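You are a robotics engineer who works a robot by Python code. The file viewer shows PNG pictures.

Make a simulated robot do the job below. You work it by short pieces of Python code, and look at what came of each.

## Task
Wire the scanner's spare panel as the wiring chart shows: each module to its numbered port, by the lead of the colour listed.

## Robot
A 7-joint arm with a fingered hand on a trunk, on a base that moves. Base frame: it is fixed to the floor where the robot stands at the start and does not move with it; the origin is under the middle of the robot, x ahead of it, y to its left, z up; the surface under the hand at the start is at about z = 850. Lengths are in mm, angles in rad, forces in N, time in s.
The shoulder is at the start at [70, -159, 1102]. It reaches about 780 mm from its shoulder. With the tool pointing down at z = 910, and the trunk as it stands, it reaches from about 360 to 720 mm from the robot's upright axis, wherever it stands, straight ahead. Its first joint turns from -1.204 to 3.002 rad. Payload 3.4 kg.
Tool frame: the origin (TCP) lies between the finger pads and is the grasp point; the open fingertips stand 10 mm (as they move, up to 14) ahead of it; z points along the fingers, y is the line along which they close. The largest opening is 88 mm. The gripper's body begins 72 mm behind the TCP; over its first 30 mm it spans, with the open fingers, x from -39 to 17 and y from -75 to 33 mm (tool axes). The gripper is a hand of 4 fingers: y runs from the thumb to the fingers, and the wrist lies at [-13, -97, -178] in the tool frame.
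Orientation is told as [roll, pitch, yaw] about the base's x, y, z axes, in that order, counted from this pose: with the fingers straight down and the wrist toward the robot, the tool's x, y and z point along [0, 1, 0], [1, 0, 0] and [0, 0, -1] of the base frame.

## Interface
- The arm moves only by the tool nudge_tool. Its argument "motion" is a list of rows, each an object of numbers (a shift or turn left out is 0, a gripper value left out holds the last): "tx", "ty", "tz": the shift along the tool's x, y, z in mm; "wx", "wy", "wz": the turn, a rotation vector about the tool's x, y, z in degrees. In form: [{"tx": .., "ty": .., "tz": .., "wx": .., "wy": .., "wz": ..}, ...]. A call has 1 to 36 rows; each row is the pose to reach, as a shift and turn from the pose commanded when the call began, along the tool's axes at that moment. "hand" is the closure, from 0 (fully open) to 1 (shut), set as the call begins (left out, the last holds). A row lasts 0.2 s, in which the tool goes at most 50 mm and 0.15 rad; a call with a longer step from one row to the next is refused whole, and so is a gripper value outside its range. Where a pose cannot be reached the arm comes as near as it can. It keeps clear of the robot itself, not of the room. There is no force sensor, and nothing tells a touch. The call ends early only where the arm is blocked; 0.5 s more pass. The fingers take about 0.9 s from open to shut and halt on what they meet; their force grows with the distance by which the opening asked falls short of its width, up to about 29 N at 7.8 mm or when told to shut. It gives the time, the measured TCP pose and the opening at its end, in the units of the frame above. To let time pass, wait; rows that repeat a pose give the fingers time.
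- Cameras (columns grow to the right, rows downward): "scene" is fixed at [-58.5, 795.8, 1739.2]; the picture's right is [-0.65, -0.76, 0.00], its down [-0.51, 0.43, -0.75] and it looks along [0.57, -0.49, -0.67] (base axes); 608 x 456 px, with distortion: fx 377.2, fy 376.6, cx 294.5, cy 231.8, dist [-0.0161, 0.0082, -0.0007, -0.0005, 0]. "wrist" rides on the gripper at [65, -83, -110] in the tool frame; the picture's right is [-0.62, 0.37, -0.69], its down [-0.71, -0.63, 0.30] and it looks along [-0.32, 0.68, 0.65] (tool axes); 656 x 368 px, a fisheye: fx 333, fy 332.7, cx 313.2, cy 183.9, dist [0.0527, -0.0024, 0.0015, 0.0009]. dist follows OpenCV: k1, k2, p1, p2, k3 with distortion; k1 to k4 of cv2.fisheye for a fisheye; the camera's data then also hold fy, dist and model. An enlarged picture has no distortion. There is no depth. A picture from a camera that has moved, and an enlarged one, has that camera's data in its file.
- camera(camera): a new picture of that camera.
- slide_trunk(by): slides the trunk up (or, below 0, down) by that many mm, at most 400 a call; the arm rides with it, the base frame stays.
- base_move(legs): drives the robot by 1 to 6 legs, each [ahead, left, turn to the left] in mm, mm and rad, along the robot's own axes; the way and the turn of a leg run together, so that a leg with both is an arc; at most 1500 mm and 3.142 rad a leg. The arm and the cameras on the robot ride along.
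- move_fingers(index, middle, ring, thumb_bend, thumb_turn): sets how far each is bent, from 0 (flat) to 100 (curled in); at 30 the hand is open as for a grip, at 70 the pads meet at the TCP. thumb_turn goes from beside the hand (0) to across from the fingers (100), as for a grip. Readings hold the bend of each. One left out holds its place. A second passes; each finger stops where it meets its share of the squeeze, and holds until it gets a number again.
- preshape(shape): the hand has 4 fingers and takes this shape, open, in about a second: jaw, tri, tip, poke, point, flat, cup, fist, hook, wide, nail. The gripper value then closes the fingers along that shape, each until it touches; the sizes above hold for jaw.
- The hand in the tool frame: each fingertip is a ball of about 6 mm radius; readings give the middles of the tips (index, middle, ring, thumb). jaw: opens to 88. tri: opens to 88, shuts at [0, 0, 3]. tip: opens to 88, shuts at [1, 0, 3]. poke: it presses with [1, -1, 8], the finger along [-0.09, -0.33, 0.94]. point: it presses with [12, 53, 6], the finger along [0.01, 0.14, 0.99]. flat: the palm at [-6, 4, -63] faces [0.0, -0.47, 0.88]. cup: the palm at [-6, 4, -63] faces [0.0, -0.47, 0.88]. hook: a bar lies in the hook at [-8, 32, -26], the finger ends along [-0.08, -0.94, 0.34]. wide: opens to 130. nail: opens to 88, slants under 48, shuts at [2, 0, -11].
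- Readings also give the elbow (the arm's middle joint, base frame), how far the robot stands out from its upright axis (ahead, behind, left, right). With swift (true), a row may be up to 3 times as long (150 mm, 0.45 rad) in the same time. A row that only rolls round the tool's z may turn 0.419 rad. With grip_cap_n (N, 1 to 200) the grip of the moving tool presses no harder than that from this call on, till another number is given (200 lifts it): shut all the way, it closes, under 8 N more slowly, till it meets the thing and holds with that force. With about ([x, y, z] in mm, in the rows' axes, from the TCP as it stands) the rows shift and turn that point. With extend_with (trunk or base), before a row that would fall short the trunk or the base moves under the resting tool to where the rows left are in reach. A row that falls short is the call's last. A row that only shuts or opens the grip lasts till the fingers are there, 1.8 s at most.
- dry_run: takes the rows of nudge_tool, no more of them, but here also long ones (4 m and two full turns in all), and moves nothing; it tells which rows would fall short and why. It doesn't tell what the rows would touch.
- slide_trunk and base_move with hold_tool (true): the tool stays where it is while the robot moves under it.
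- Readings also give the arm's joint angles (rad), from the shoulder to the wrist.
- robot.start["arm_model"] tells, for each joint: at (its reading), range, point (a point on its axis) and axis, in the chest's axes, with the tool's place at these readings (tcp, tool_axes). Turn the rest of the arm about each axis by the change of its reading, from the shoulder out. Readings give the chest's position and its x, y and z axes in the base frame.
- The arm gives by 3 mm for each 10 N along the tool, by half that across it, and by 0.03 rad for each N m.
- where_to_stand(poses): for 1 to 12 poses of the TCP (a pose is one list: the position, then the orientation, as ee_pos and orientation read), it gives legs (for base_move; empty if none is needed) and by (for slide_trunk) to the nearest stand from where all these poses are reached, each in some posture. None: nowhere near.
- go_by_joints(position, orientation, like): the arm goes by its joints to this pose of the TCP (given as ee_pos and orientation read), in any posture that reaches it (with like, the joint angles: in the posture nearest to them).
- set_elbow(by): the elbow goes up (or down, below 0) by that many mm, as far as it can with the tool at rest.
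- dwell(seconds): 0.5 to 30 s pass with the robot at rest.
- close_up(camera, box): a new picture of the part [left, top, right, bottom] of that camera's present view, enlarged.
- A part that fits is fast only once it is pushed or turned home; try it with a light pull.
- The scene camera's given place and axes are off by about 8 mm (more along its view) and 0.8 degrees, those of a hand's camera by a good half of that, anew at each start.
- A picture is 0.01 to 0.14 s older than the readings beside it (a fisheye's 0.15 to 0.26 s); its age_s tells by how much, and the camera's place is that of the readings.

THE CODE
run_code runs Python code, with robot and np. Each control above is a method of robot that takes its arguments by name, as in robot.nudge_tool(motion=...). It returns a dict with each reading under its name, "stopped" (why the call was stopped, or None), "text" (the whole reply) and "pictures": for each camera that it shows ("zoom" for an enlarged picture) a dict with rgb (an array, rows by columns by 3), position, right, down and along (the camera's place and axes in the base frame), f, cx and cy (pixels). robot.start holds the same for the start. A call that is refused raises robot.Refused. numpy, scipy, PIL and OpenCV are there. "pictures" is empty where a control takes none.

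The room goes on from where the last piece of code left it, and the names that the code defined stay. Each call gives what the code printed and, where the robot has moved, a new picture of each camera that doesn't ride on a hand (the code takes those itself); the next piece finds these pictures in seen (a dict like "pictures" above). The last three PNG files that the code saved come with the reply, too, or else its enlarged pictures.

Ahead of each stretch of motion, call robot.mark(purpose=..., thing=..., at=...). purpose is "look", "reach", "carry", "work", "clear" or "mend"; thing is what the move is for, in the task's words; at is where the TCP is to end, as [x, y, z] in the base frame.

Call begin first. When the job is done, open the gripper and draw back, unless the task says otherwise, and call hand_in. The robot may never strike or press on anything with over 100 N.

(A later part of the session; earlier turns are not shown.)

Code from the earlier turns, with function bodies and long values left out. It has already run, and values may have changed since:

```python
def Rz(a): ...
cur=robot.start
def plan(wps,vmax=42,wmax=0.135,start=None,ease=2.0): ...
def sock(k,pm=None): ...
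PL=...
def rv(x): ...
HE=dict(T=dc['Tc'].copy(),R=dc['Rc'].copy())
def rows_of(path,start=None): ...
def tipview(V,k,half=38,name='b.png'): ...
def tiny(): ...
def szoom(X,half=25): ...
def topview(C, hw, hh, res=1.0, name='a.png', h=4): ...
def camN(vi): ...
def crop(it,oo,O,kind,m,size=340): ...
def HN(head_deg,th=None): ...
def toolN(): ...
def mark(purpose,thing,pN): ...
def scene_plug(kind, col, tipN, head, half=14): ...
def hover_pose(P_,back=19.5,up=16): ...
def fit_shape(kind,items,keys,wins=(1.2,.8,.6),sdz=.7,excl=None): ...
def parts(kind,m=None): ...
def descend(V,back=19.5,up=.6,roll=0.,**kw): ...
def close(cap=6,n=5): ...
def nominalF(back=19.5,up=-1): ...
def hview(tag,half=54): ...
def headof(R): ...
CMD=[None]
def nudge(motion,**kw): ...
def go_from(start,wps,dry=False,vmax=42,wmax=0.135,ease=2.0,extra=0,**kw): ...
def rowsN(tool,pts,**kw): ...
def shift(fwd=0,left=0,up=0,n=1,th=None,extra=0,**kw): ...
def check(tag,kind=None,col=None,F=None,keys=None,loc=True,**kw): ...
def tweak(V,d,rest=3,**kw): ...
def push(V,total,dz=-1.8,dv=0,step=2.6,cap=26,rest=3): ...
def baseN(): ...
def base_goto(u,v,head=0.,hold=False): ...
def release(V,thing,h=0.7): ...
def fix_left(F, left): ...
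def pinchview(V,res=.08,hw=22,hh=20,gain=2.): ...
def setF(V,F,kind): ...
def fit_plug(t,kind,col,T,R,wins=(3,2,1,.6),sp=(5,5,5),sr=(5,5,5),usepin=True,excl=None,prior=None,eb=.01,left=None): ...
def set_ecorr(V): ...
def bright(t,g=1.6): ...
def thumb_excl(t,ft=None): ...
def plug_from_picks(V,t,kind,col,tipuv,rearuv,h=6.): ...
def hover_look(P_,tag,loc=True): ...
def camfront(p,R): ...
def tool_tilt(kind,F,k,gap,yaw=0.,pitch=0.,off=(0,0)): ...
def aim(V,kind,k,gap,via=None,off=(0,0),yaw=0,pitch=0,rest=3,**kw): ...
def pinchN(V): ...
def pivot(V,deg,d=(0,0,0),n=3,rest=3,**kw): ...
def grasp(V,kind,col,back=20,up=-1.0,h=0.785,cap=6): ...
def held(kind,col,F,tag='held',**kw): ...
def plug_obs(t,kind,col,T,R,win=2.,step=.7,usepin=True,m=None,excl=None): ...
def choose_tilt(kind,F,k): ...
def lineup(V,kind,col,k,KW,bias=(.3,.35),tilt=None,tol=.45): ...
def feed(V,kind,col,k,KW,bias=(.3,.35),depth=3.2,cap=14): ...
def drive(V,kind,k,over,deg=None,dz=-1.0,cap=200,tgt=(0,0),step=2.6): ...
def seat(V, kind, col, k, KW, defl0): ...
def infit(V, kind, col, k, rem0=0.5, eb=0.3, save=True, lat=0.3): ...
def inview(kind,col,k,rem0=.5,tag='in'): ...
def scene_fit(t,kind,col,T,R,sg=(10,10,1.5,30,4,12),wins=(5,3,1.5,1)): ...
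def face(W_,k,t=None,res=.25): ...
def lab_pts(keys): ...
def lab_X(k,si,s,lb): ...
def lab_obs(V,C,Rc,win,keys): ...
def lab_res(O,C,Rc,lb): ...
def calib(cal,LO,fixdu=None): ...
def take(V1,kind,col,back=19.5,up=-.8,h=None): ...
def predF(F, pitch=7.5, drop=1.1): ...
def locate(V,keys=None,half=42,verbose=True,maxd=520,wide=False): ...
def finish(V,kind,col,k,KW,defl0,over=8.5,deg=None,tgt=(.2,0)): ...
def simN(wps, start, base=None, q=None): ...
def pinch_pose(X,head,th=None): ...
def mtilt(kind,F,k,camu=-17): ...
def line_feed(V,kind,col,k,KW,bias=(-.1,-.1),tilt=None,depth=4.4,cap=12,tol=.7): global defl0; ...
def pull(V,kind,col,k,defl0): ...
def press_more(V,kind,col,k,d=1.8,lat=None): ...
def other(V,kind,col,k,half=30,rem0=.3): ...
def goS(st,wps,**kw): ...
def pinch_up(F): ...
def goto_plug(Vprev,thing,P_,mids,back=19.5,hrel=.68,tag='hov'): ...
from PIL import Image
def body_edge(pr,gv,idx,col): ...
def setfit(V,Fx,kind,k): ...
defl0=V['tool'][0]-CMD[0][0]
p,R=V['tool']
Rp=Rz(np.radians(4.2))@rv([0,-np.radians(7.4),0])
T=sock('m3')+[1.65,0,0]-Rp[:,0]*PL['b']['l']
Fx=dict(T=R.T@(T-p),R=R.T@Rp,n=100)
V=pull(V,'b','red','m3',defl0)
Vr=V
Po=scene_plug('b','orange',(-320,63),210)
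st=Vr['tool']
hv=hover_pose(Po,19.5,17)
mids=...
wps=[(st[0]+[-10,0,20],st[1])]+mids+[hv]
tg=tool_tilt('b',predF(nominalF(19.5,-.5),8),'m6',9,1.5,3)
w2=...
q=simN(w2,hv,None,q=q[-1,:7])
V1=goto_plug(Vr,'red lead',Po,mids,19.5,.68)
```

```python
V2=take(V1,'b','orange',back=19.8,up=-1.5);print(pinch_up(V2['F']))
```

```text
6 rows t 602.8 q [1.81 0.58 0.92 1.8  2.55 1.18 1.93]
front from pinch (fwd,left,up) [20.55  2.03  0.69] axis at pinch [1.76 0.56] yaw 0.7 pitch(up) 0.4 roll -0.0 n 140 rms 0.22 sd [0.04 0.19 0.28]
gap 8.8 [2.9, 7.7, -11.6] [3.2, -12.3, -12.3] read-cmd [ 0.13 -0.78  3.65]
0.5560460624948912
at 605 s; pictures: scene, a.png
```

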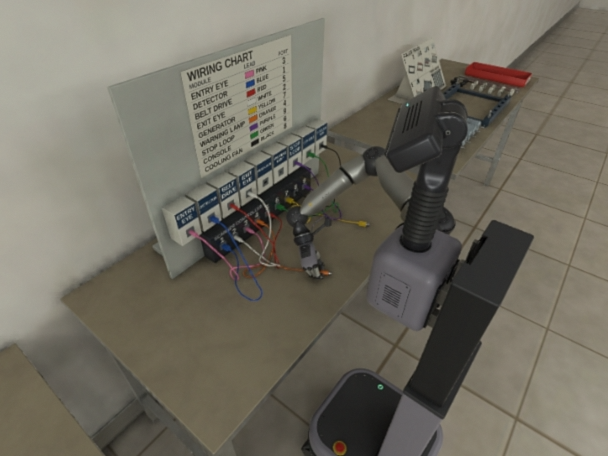

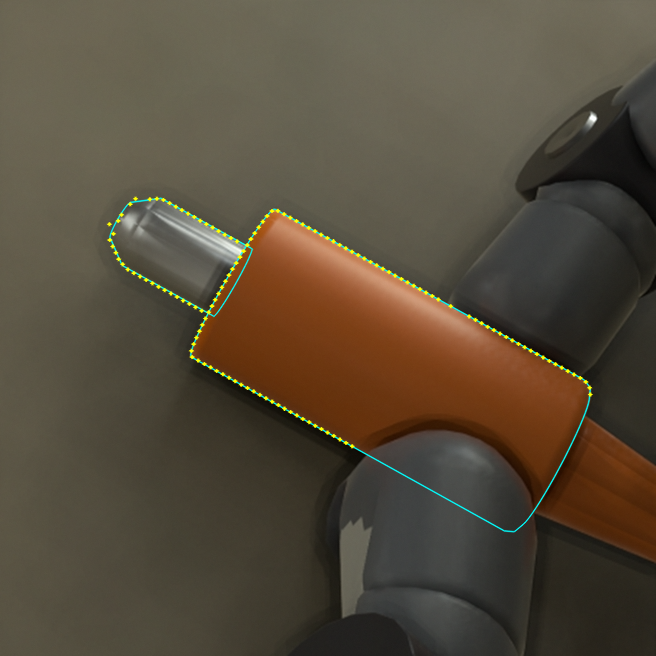

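```python
KW=dict(sr=(3,8,8),eb=.3)
st=toolN();CMD[0]=st;F=predF(V2['F'],8);tg=tool_tilt('b',F,'m6',9,1.5,3)
wps=[(st[0]+[3,0,28],st[1]),(np.array([-272,45,45]),HN(-118)),(np.array([-215,-15,100]),HN(-58)),(np.array([-135,-70,126]),HN(-5)),(tg[0]+[-20,0,2],tg[1]),tg]
q=simN(wps,st);print(q.min(0),q.max(0))
mark('carry','orange lead',tg[0]);goS(st,wps,extra=4,wmax=.14,vmax=36,grip_cap_n=8)
V=check('m','b','orange',F,wins=(5,3,2,1,.6),**KW);print(pinch_up(V['F']))
Image.fromarray(np.asarray(V['W']['rgb']).astype(np.uint8)).resize((1312,736),Image.LANCZOS).save('w.png')
im=topview([-200,0],400,220,.75,'t.png')
```

```text
[ 1.79  0.37  0.73  1.64  1.48  1.22 -0.55  0.  ] [2.53 0.64 1.17 2.1  2.51 1.97 2.   0.  ]
28 rows t 610.3 q [ 2.35  0.48  0.7   1.64  1.53  1.41 -0.53]
plates {'m5': 37, 'm6': 40, 'm7': 35, 'm8': 29, 'p5': 17, 'p6': 22, 'p7': 21, 'p8': 23, 'p9': 24} sd [0.01 0.03 0.04] cam u -23.4
panel n 245 rms 0.20  tool [-37.06 -82.7  114.92] true-cmd [-0.95 -0.15 -4.96] [ 0.19 -0.05 -0.35] ee-true [1.43 1.17 1.96]
front from pinch (fwd,left,up) [20.46  2.3   4.2 ] axis at pinch [ 1.58 -1.69] yaw 2.0 pitch(up) 16.0 roll -0.3 n 136 rms 0.26 sd [0.03 0.25 0.36]
 -> m6 tip [-10.17   0.08  -1.94] front [-19.13  -0.33  -3.7 ] yaw,pitch [ 2.54 11.02] roll 0.1 gap 6.2
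-1.6851066175431368
at 610 s; pictures: scene, a.png, w.png, t.png
```

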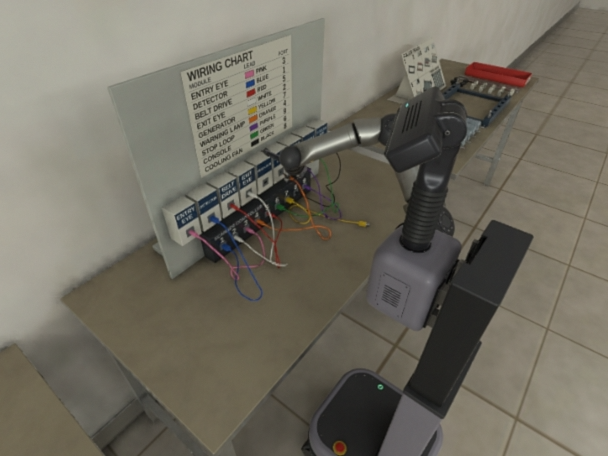

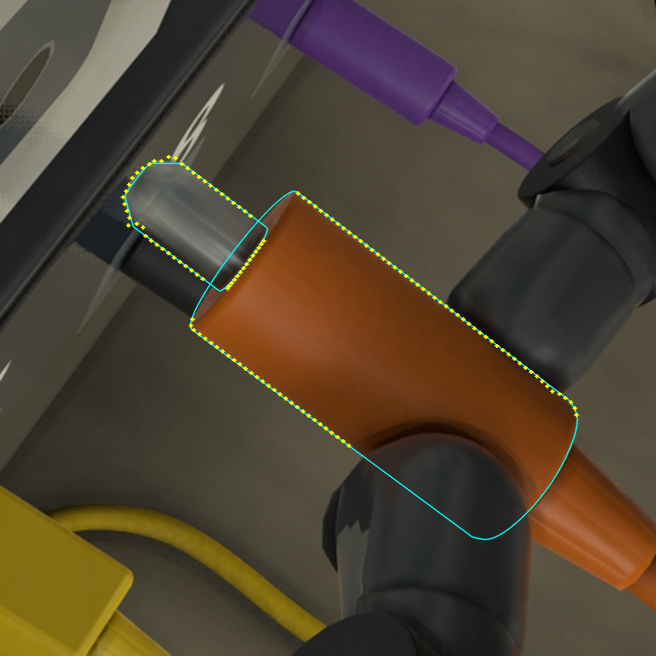

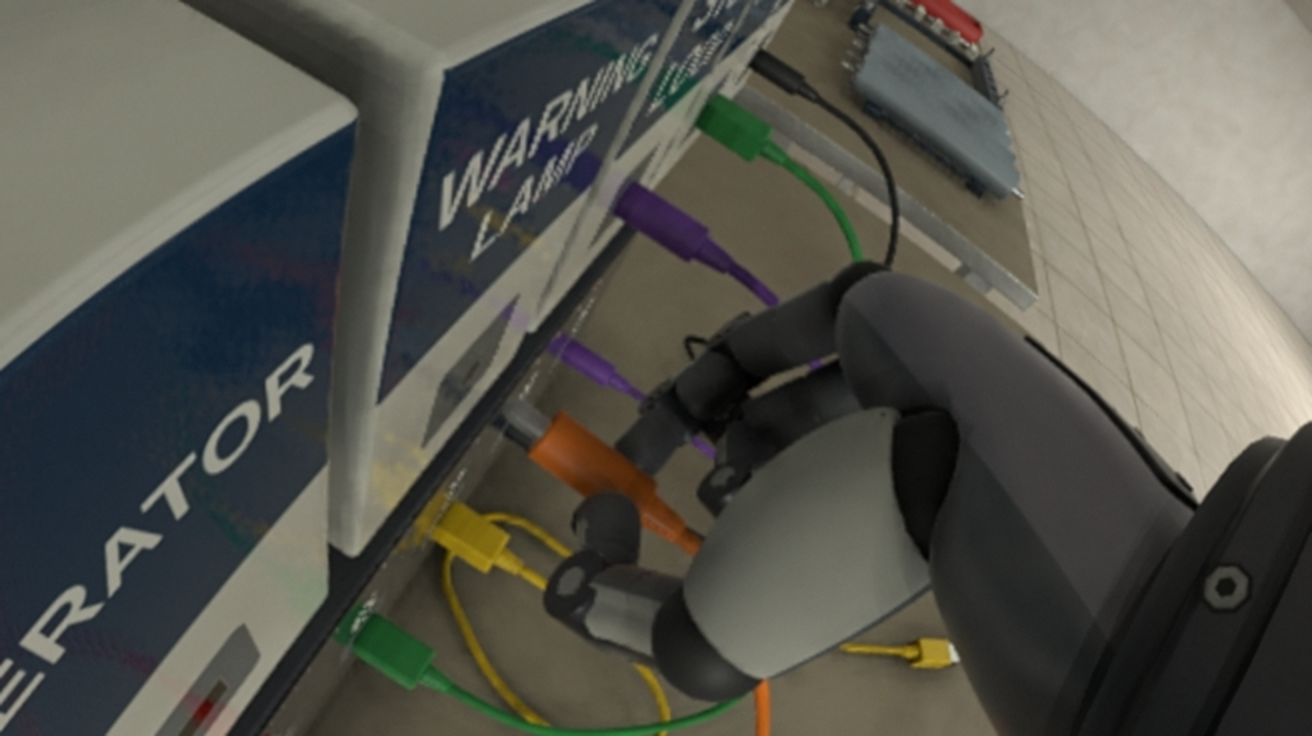

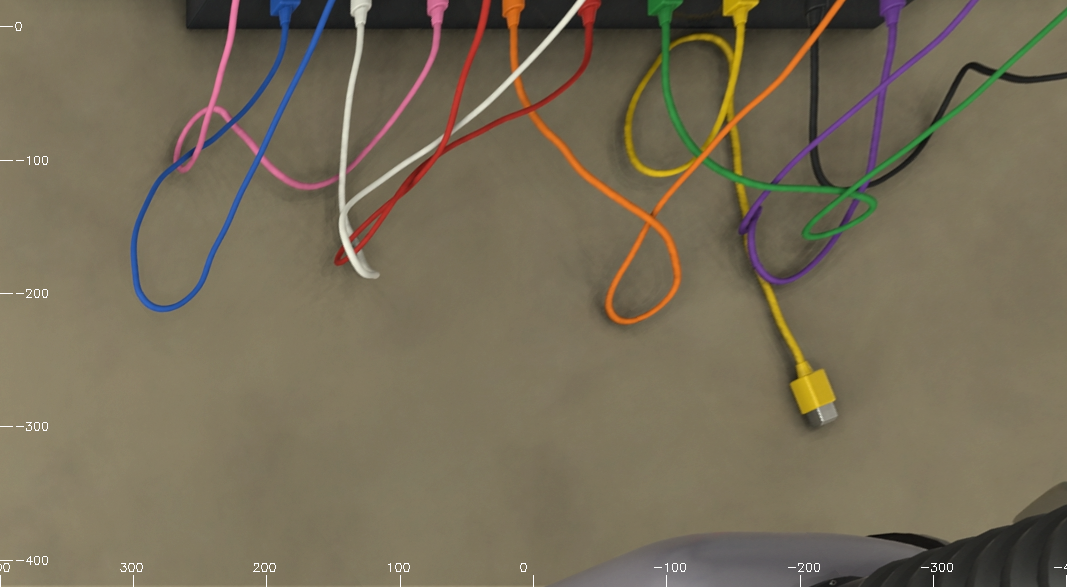

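```python
for y,pt in((3,7),(3,9),(3,10),(3.5,11)):
    p_,R_=tool_tilt('b',V['F'],'m6',2.4,y,pt);print(y,pt,(p_+R_@HE['T']),camfront(p_,R_))
mark('work','orange lead',sock('m6')+[-15,0,-9.5])
aim(V,'b','m6',2.6,via=5.5,off=(0,.15),yaw=3,pitch=10,vmax=4)
KW=dict(sr=(3,5,5),eb=.3,wins=(1.2,.8,.5))
V=check('m','b','orange',V['F'],**KW);print(pinch_up(V['F']))
tipview(V,'m6');
```

```text
3 7 [ -8.2   -2.91 244.2 ] 6.037863573076275
3 9 [-12.11  -3.12 244.07] 1.7174079309352555
3 10 [-14.06  -3.22 243.95] -0.4470490475456188
3.5 11 [-16.67  -3.44 243.8 ] -3.351910928842549
6 rows t 611.6 q [ 2.34  0.46  0.7   1.59  1.55  1.41 -0.59]
plates {'m5': 24, 'm6': 40, 'm7': 36, 'm8': 30, 'p5': 16, 'p6': 22, 'p7': 23, 'p8': 18, 'p9': 17} sd [0.01 0.05 0.07] cam u -14.3
panel n 224 rms 0.20  tool [-30.16 -83.46 117.76] true-cmd [-1.36 -0.71 -4.72] [ 0.09  0.07 -0.42] ee-true [1.43 2.37 1.62]
front from pinch (fwd,left,up) [20.35  2.45  4.56] axis at pinch [ 1.6  -1.75] yaw 2.4 pitch(up) 17.2 roll -0.4 n 133 rms 0.22 sd [0.08 0.25 0.35]
 -> m6 tip [-3.09 -0.31  0.89] front [-12.04  -0.83  -0.86] yaw,pitch [ 3.23 10.99] roll 0.1 gap 6.2
-1.7453143973252248
at 612 s; pictures: scene, a.png, b.png
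```

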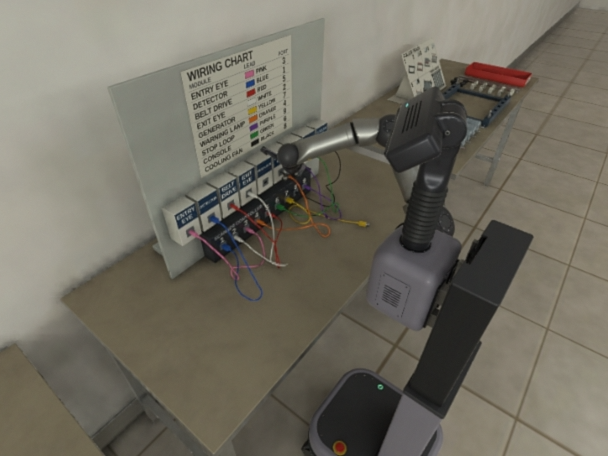

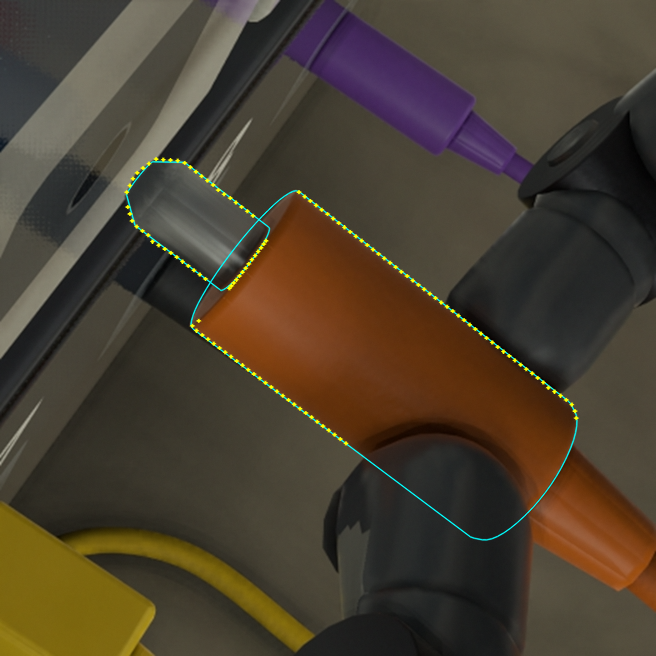

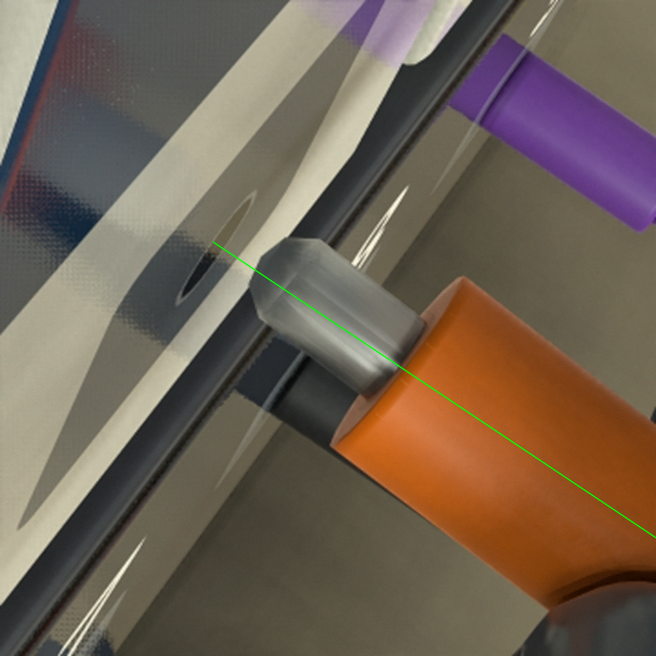

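```python
defl0=V['tool'][0]-CMD[0][0]
e=V['tip']-sock('m6');c=np.array([0,-e[1],-e[2]]);g=-e[0]
pts=[c+[g*.35,0,0],c+[g*.7,0,0],c+[g+.4,0,0],c+[g+2.0,.1,.3],c+[g+3.4,.3,1.1]]
rowsN(V['tool'],pts+[pts[-1]]*3,grip_cap_n=11)
V=check('in','b','orange',V['F'],usepin=PL['b']['l']-5,**KW);print('pinch',pinchN(V)-sock('m6'),V['tool'][0]-CMD[0][0]-defl0,pinch_up(V['F']))
tipview(V,'m6');
```

```text
plates {'m5': 19, 'm6': 33, 'm7': 34, 'm8': 18} sd [0.04 0.18 0.23] cam u -8.9
panel n 104 rms 0.16  tool [-24.6  -83.48 117.99] true-cmd [-2.28 -1.39 -4.71] [ 0.04 -0.04 -0.45] ee-true [2.53 2.68 0.99]
front from pinch (fwd,left,up) [19.63  2.44  3.3 ] axis at pinch [ 0.74 -2.43] yaw 4.9 pitch(up) 16.2 roll -1.1 n 104 rms 0.18 sd [0.13 0.31 0.44]
 -> m6 tip [ 1.59  0.04 -0.16] front [-7.35 -0.87 -1.78] yaw,pitch [ 5.68 10.16] roll -0.4 gap 6.0
pinch [-26.83  -2.84  -5.31] [-0.92 -0.68  0.01] -2.4332961582601924
at 614 s; pictures: scene, a.png, b.png
```

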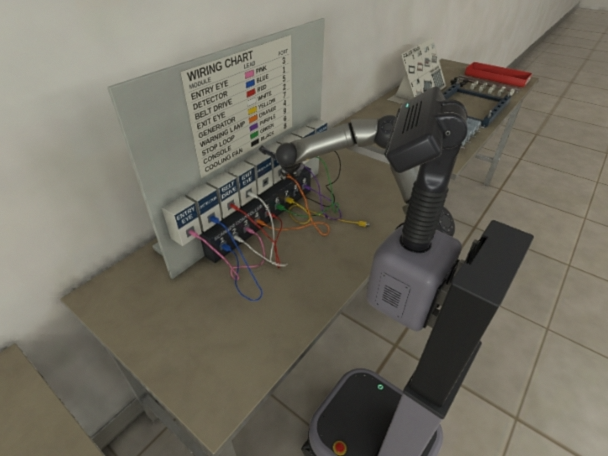

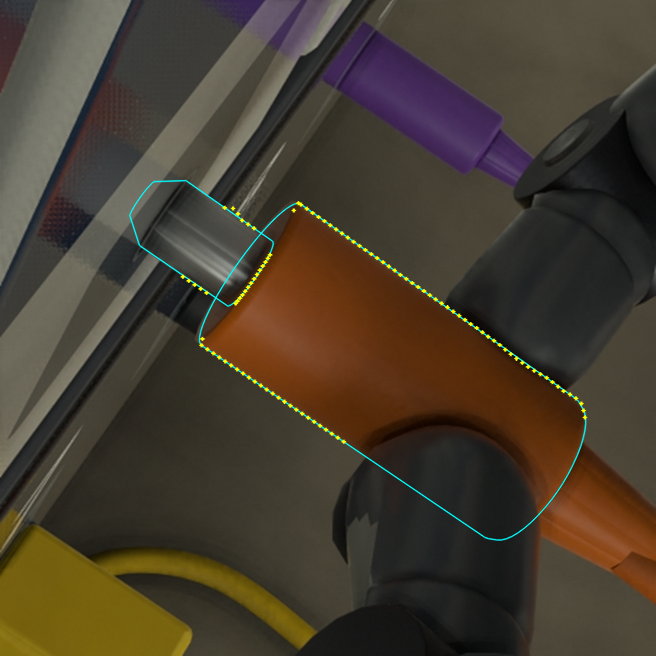

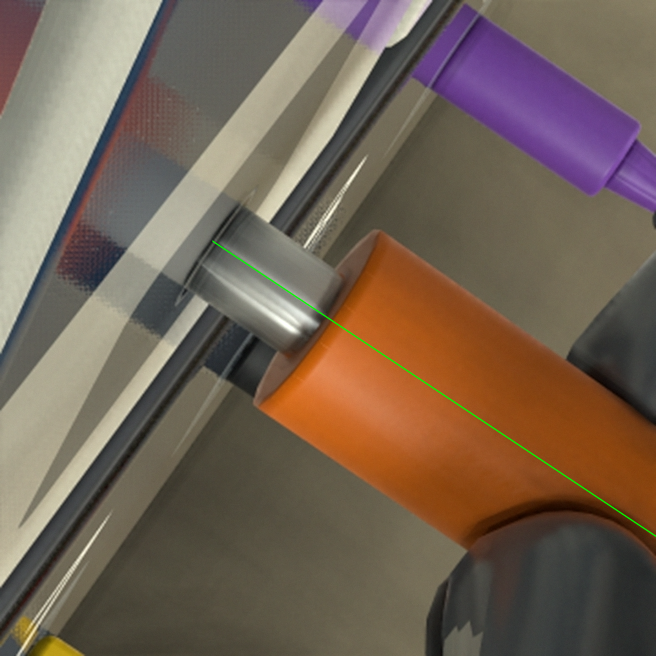

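```python
p,R=V['tool'];c=pinchN(V);cl=R.T@(c-p);lat=np.array([0,2.9,5.0]);path=[]
for i in range(1,4):
    R2=R@rv([0,np.radians(5.5)*i/3,0]);path.append((c+(lat+[1.6,0,0])*i/3-R2@cl,R2))
path.append((c+lat+[2.8,0,0]-R2@cl,R2))
rows=rows_of(path,(p,R));rows+=[rows[-1]]*3;nudge(rows,grip_cap_n=13)
Fp=dict(T=cl+R2.T@np.array([19.4,0,0]),R=R2.T)
V=check('in','b','orange',Fp,usepin=PL['b']['l']-6,sr=(3,5,5),eb=.3,wins=(2,1.2,.8,.5));print('pinch',pinchN(V)-sock('m6'),V['tool'][0]-CMD[0][0]-defl0,pinch_up(V['F']))
tipview(V,'m6');
```

```text
plates {'m5': 24, 'm6': 37, 'm7': 36, 'm8': 29, 'p5': 10, 'p6': 21, 'p7': 22, 'p8': 11, 'p9': 22} sd [0.02 0.05 0.06] cam u -17.9
panel n 211 rms 0.17  tool [-21.75 -80.96 122.56] true-cmd [-3.05 -1.82 -5.39] [ 0.19  0.03 -0.62] ee-true [0.8  1.28 0.72]
front from pinch (fwd,left,up) [19.6   0.75 -1.49] axis at pinch [ 1.2  -1.63] yaw -1.3 pitch(up) 0.4 roll -0.2 n 106 rms 0.19 sd [0.05 0.28 0.42]
 -> m6 tip [ 3.33 -0.2  -0.47] front [-5.8  -0.12 -0.43] yaw,pitch [-0.48 -0.23] roll 0.1 gap 6.0
pinch [-25.37   0.05  -0.35] [-1.69 -1.11 -0.67] -1.6276238792149584
at 616 s; pictures: scene, a.png, b.png
```

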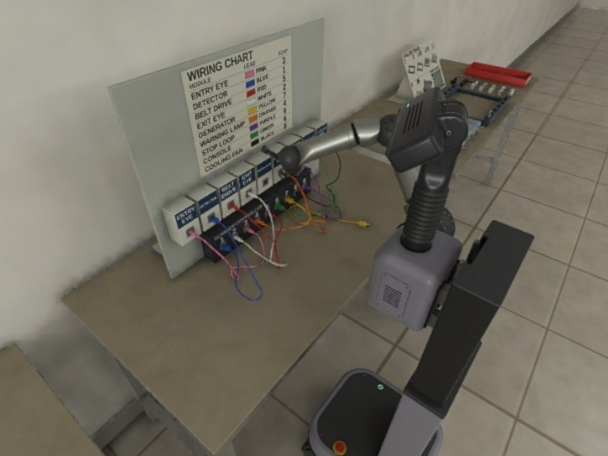

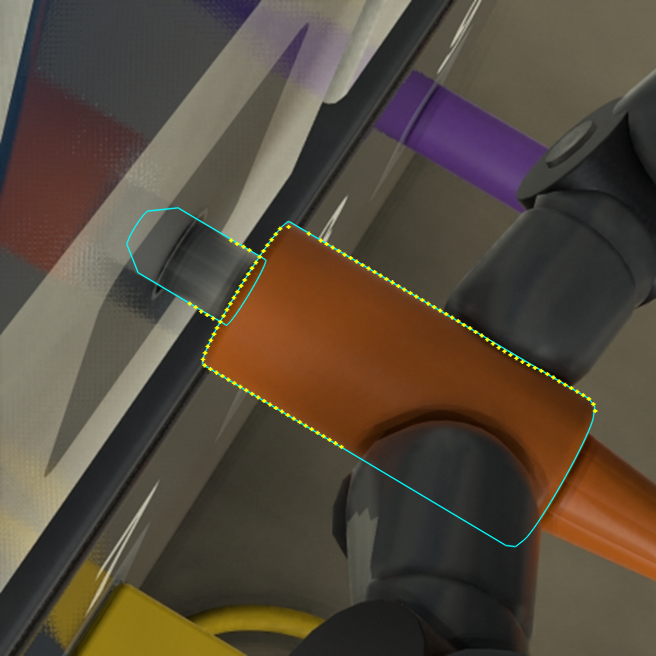

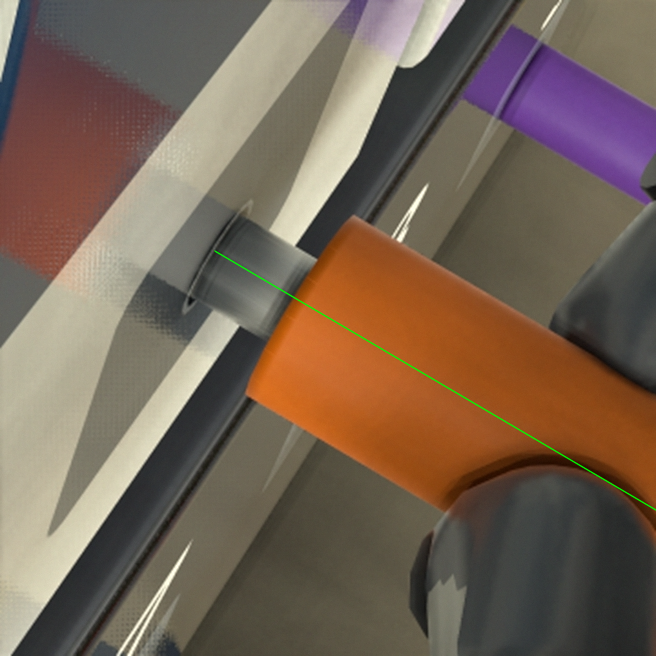

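```python
Fg=drive(V,'b','m6',7.2,deg=0,tgt=(.6,-.3))
V=inview('b','orange','m6',.6);print('defl',V['tool'][0]-CMD[0][0]-defl0,cur['finger_gap'],'camfront %.1f'%camfront(*V['tool']),pinchN(V)-sock('m6'))
tipview(V,'m6',30);
```

```text
pivot 0.0 push 13.0
plates {'m6': 28, 'm7': 33, 'm8': 20, 'p6': 17, 'p7': 18, 'p8': 7} sd [0.03 0.19 0.17] cam u -10.5
panel n 123 rms 0.16  tool [-14.6  -80.44 122.86] true-cmd [-8.89 -1.98 -4.14] [ 0.18  0.04 -0.78] ee-true [0.46 1.82 1.52]
in in-socket fit: front [-0.2  -0.03 -0.24] yaw,pitch [0.31 0.19] n 75 rms 0.26 eb -0.24 fwd 18.0
defl [-7.53 -1.28  0.58] 4.2 camfront 2.5 [-18.21  -0.13  -0.3 ]
at 618 s; pictures: scene, a.png, b.png
```

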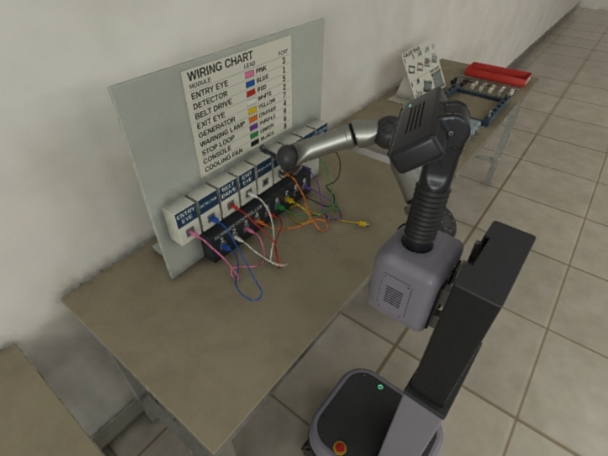

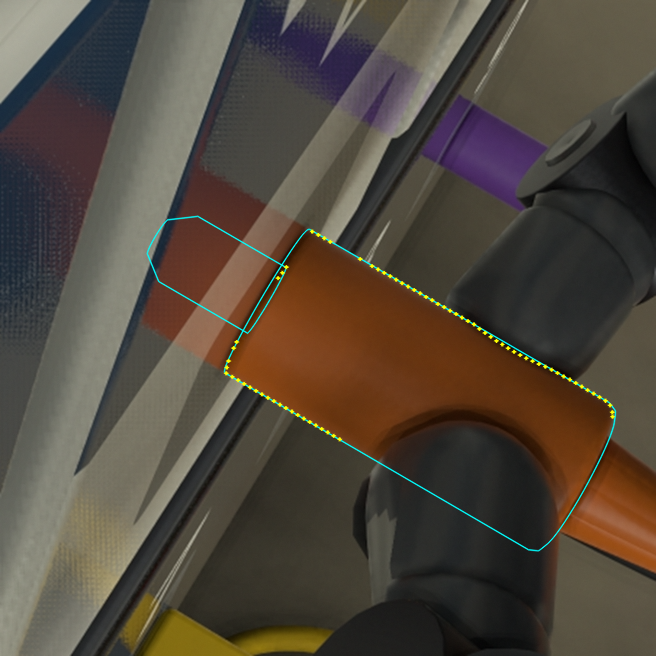

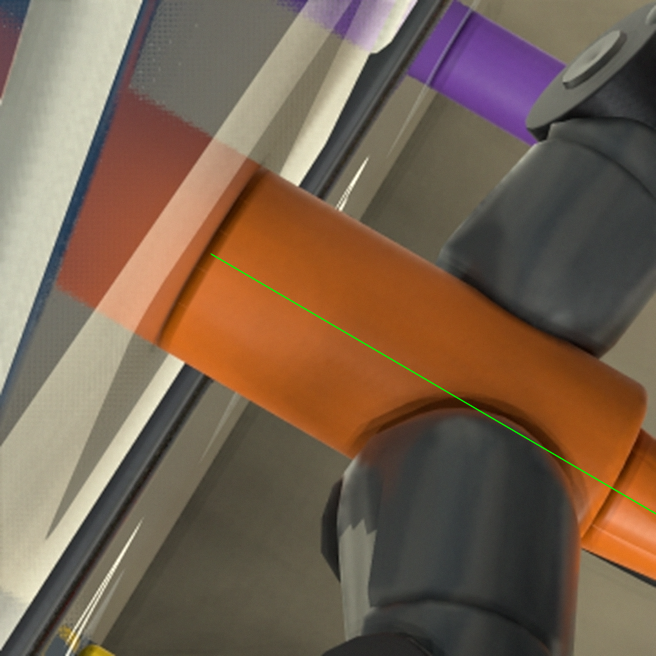

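```python
V=pull(V,'b','orange','m6',defl0)
tipview(V,'m6',30);im=topview([-170,-150],230,190,.5,'t.png')
z=szoom([-110,-170,10],55);Image.fromarray(bright(z,1.5)).save('s.png')
```

```text
plates {'m6': 29, 'm7': 34, 'm8': 28, 'p6': 18, 'p7': 20, 'p8': 8, 'p9': 8} sd [0.03 0.14 0.15] cam u -12.9
panel n 145 rms 0.23  tool [-16.71 -80.58 122.08] true-cmd [ 0.51 -0.7  -5.5 ] [ 0.3   0.11 -0.44] ee-true [0.96 0.95 1.2 ]
pull in-socket fit: front [-0.45  0.02 -0.22] yaw,pitch [-0.26  0.7 ] n 79 rms 0.22 eb -0.20 fwd 19.8
after pull: gap 0.45 defl [ 1.87  0.01 -0.78]
at 620 s; pictures: scene, b.png, t.png, s.png
```

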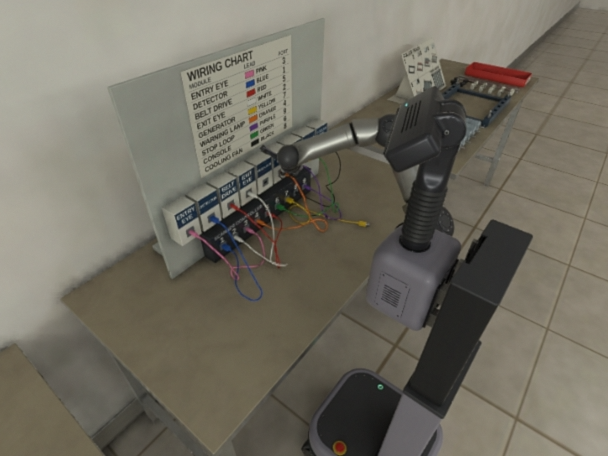

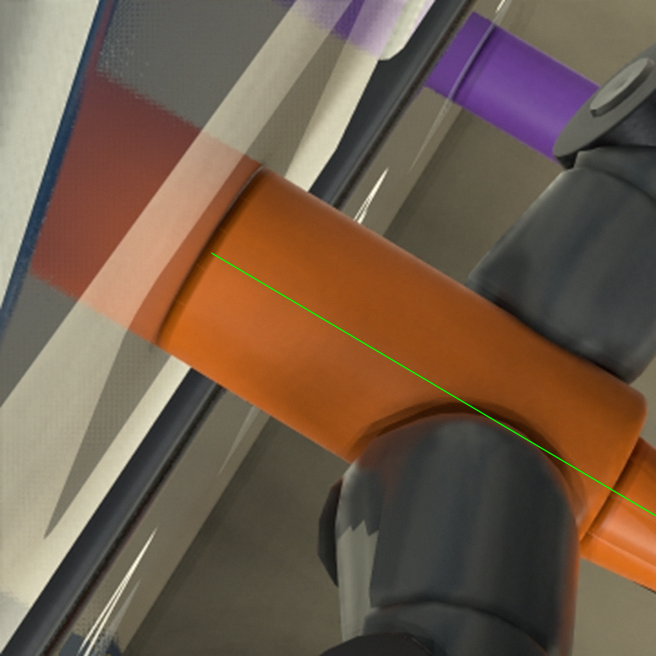

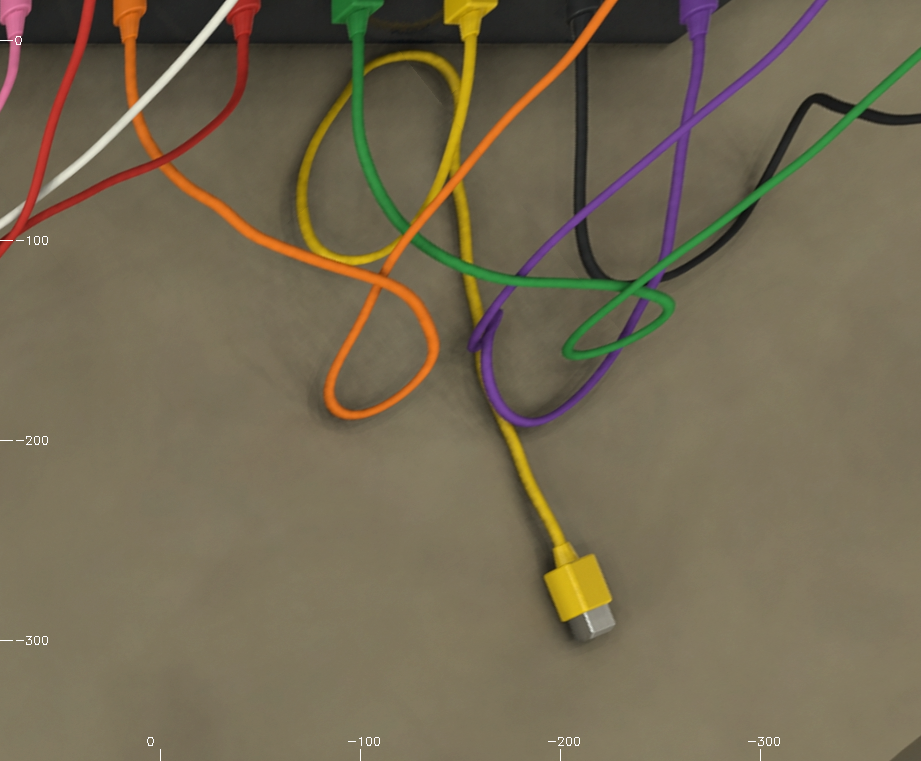

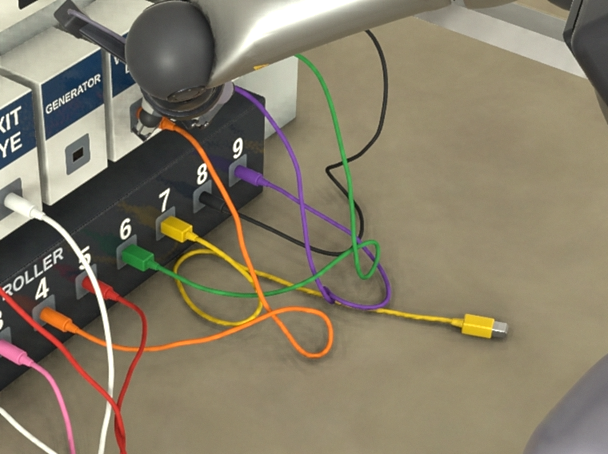

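```python
Vo=V
Py=scene_plug('u','yellow',(-297,-219),200)
st=Vo['tool'];hv=hover_pose(Py,20,17);print(hv[0],hv[0]+hv[1]@[-13,-97,-178])
mids=[(np.array([-85,-85,152]),HN(0)),(np.array([-190,-120,140]),HN(-45)),(np.array([-265,-180,90]),HN(-115)),(hv[0]+[-3,0,40],hv[1])]
wps=[(st[0]+[-10,0,20],st[1])]+mids+[hv]
q=simN(wps,st);print(q.min(0),q.max(0),q[-1])
tg=tool_tilt('u',predF(nominalF(19.5,-.5),8),'m5',9,1.5,3)
w2=[(hv[0]+[0,0,30],hv[1]),(np.array([-265,-165,50]),HN(-125)),(np.array([-220,-85,105]),HN(-60)),(np.array([-140,-8,128]),HN(-5)),(tg[0]+[-20,0,2],tg[1]),tg]
q=simN(w2,hv,None,q=q[-1,:7]);print('  carry',q.min(0),q.max(0),q[-1])
r=robot.dry_run(motion=rows_of(plan(wps,45,.145,start=st),st));print(r['text'][:300]);tiny()
```

```text
yellow front [-286.85 -211.34  -44.  ] head -157.9 n 53
[-271.77 -205.22  -37.85] [-144.81 -258.42  111.53]
[ 2.07  0.48  0.3   1.45  1.48  1.39 -0.51  0.  ] [2.59 1.07 0.73 1.99 2.51 1.85 1.41 0.  ] [2.07 1.07 0.55 1.45 2.44 1.66 1.39 0.  ]
  carry [ 2.07  0.32  0.59  1.46  1.59  1.53 -0.44  0.  ] [2.5  1.12 0.84 2.04 2.41 1.95 1.46 0.  ] [ 2.28  0.32  0.84  1.58  1.59  1.53 -0.44  0.  ]
every row is in reach
fingertips at the last pose, as now bent (base frame): [[576.0, -72.0, 874.0], [605.0, -64.0, 904.0], [619.0, -57.0, 902.0], [587.0, -87.0, 876.0]]
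at 620 s; pictures: scene, a.png
```

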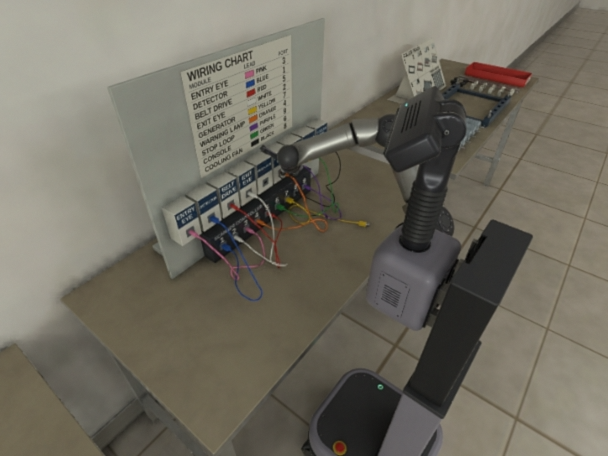

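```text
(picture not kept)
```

```python
V1=goto_plug(Vo,'orange lead',Py,mids,20,.66)
Image.fromarray(np.asarray(V1['W']['rgb']).astype(np.uint8)).resize((1312,736),Image.LANCZOS).save('w.png')
z=szoom([-170,-200,10],55);Image.fromarray(bright(z,1.5)).save('s.png')
```

```text
[ 2.07  0.48  0.3   1.45  1.48  1.39 -0.51  0.  ] [2.59 1.07 0.73 1.99 2.51 1.85 1.41 0.  ]
28 rows t 626.6 q [2.17 0.92 0.3  1.44 2.6  1.58 1.28]
front from pinch (fwd,left,up) [ 18.61  -1.1  -16.85] axis at pinch [ -1.04 -16.81] yaw -0.2 pitch(up) -0.1 roll 0.1 n 110 rms 0.09 sd [0.02 0.15 0.25]
plug by readings [-285.43 -211.16  -44.24] expected [-286.85 -211.34  -44.  ]
at 627 s; pictures: scene, a.png, w.png, s.png
```

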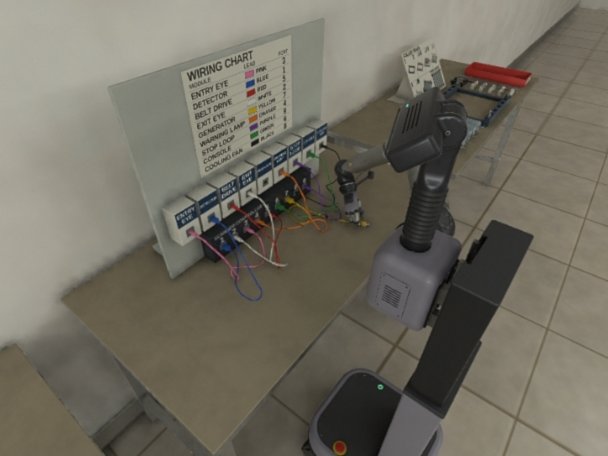

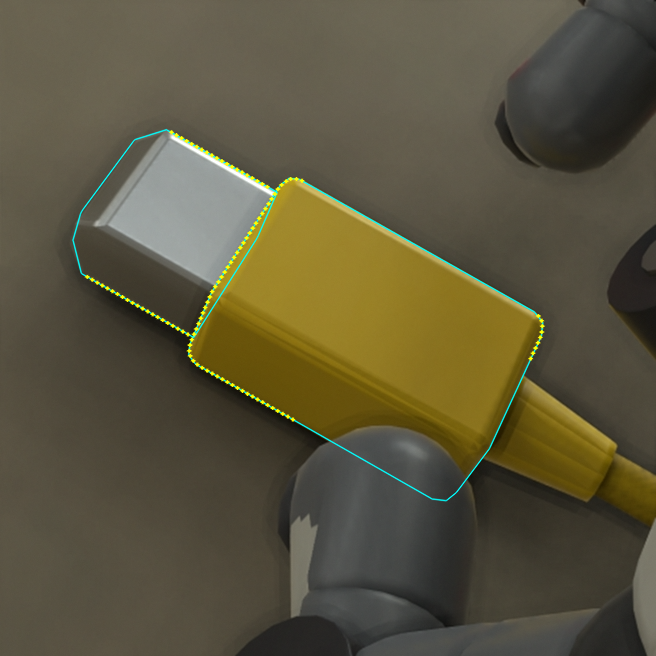

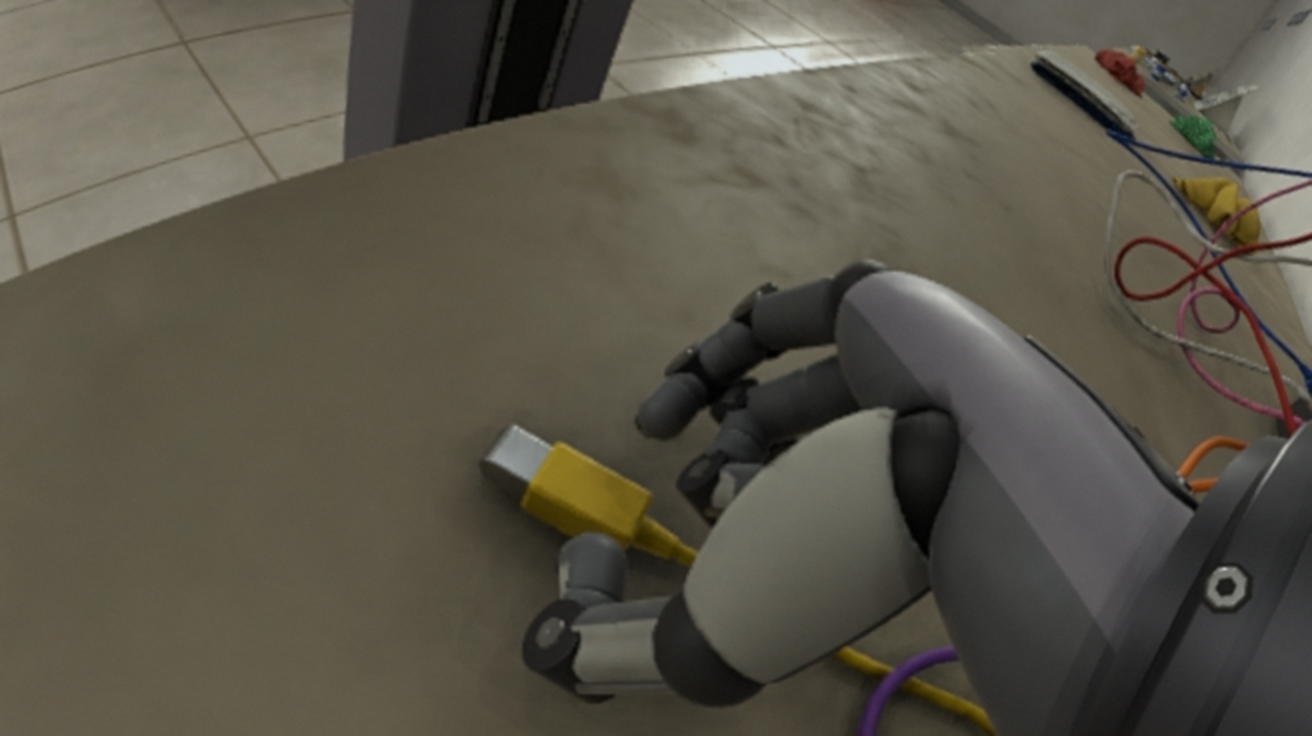

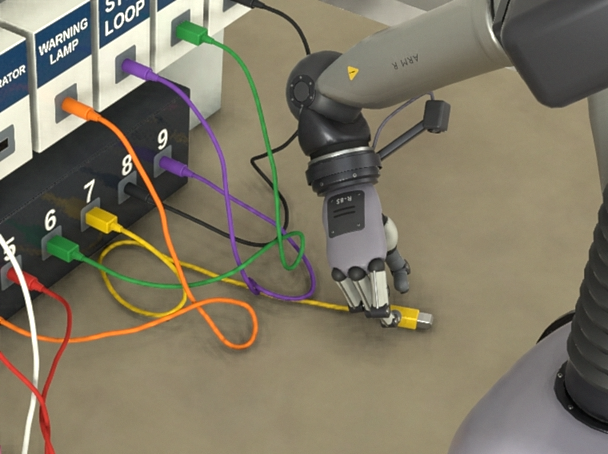

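```python
V2=take(V1,'u','yellow',back=20,up=-.8);print(pinch_up(V2['F']))
```

```text
5 rows t 628.3 q [2.12 0.91 0.31 1.43 2.6  1.55 1.26]
front from pinch (fwd,left,up) [18.92  1.93  0.26] axis at pinch [1.57 0.32] yaw 1.1 pitch(up) -0.2 roll 0.5 n 128 rms 0.17 sd [0.01 0.13 0.2 ]
gap 11.0 [2.8, 9.9, -10.2] [2.2, -14.7, -11.7] read-cmd [-0.62 -0.94  1.53]
0.3161584030407678
at 630 s; pictures: scene, a.png
```

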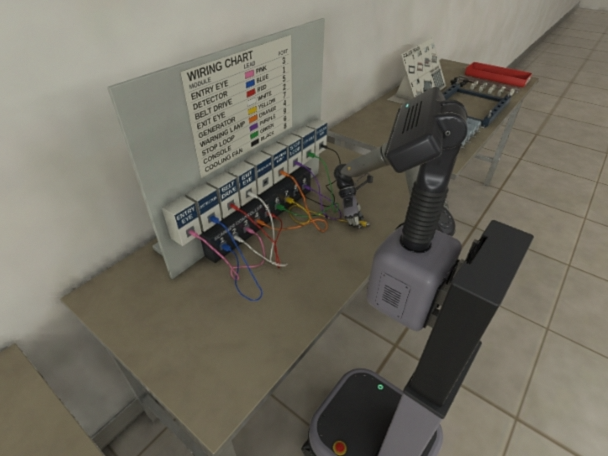

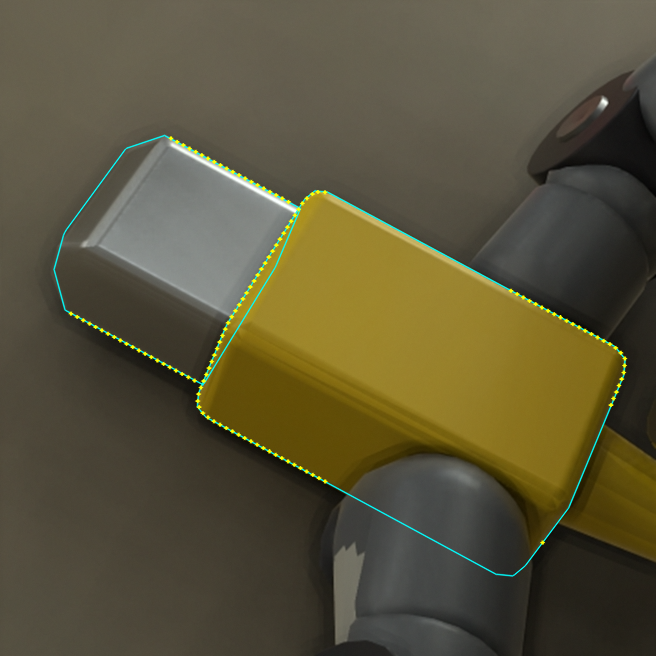

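```python
KW=dict(sr=(3,8,8),eb=.3)
st=toolN();CMD[0]=st;F=predF(V2['F'],8);tg=tool_tilt('u',F,'m5',9,1.5,3)
wps=[(st[0]+[0,5,26],st[1]),(np.array([-270,-140,10]),HN(-132)),(np.array([-228,-60,80]),HN(-66)),(np.array([-140,-3,126]),HN(-5)),(tg[0]+[-20,0,2],tg[1]),tg]
q=simN(wps,st);print(q.min(0),q.max(0))
mark('carry','yellow lead',tg[0]);goS(st,wps,extra=4,wmax=.14,vmax=36,grip_cap_n=10)
V=check('m','u','yellow',F,wins=(5,3,2,1,.6),**KW);print(pinch_up(V['F']))
Image.fromarray(np.asarray(V['W']['rgb']).astype(np.uint8)).resize((1312,736),Image.LANCZOS).save('w.png')
z=szoom([-110,-100,10],62);Image.fromarray(bright(z,1.5)).save('s.png')
```

```text
[ 2.11  0.32  0.4   1.43  1.58  1.53 -0.46  0.  ] [2.47 1.01 0.85 2.02 2.55 1.87 1.38 0.  ]
29 rows t 635.6 q [ 2.31  0.27  0.78  1.56  1.64  1.48 -0.45]
plates {'m4': 24, 'm5': 32, 'm6': 28, 'm7': 34, 'p4': 25, 'p5': 25, 'p6': 22, 'p7': 8} sd [0.01 0.03 0.04] cam u -25.1
panel n 195 rms 0.16  tool [-38.32  -3.4  119.53] true-cmd [ 0.1  -0.76 -0.66] [-0.45 -0.2  -0.28] ee-true [0.17 1.27 0.45]
front from pinch (fwd,left,up) [19.3   2.08  2.11] axis at pinch [ 1.82 -0.45] yaw 0.8 pitch(up) 7.5 roll 0.8 n 141 rms 0.22 sd [0.04 0.16 0.23]
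 -> m5 tip [-8.67 -0.74 -0.43] front [-21.75  -1.08  -1.06] yaw,pitch [1.5  2.74] roll 0.4 gap 9.7
-0.45127945112453505
at 636 s; pictures: scene, a.png, w.png, s.png
```

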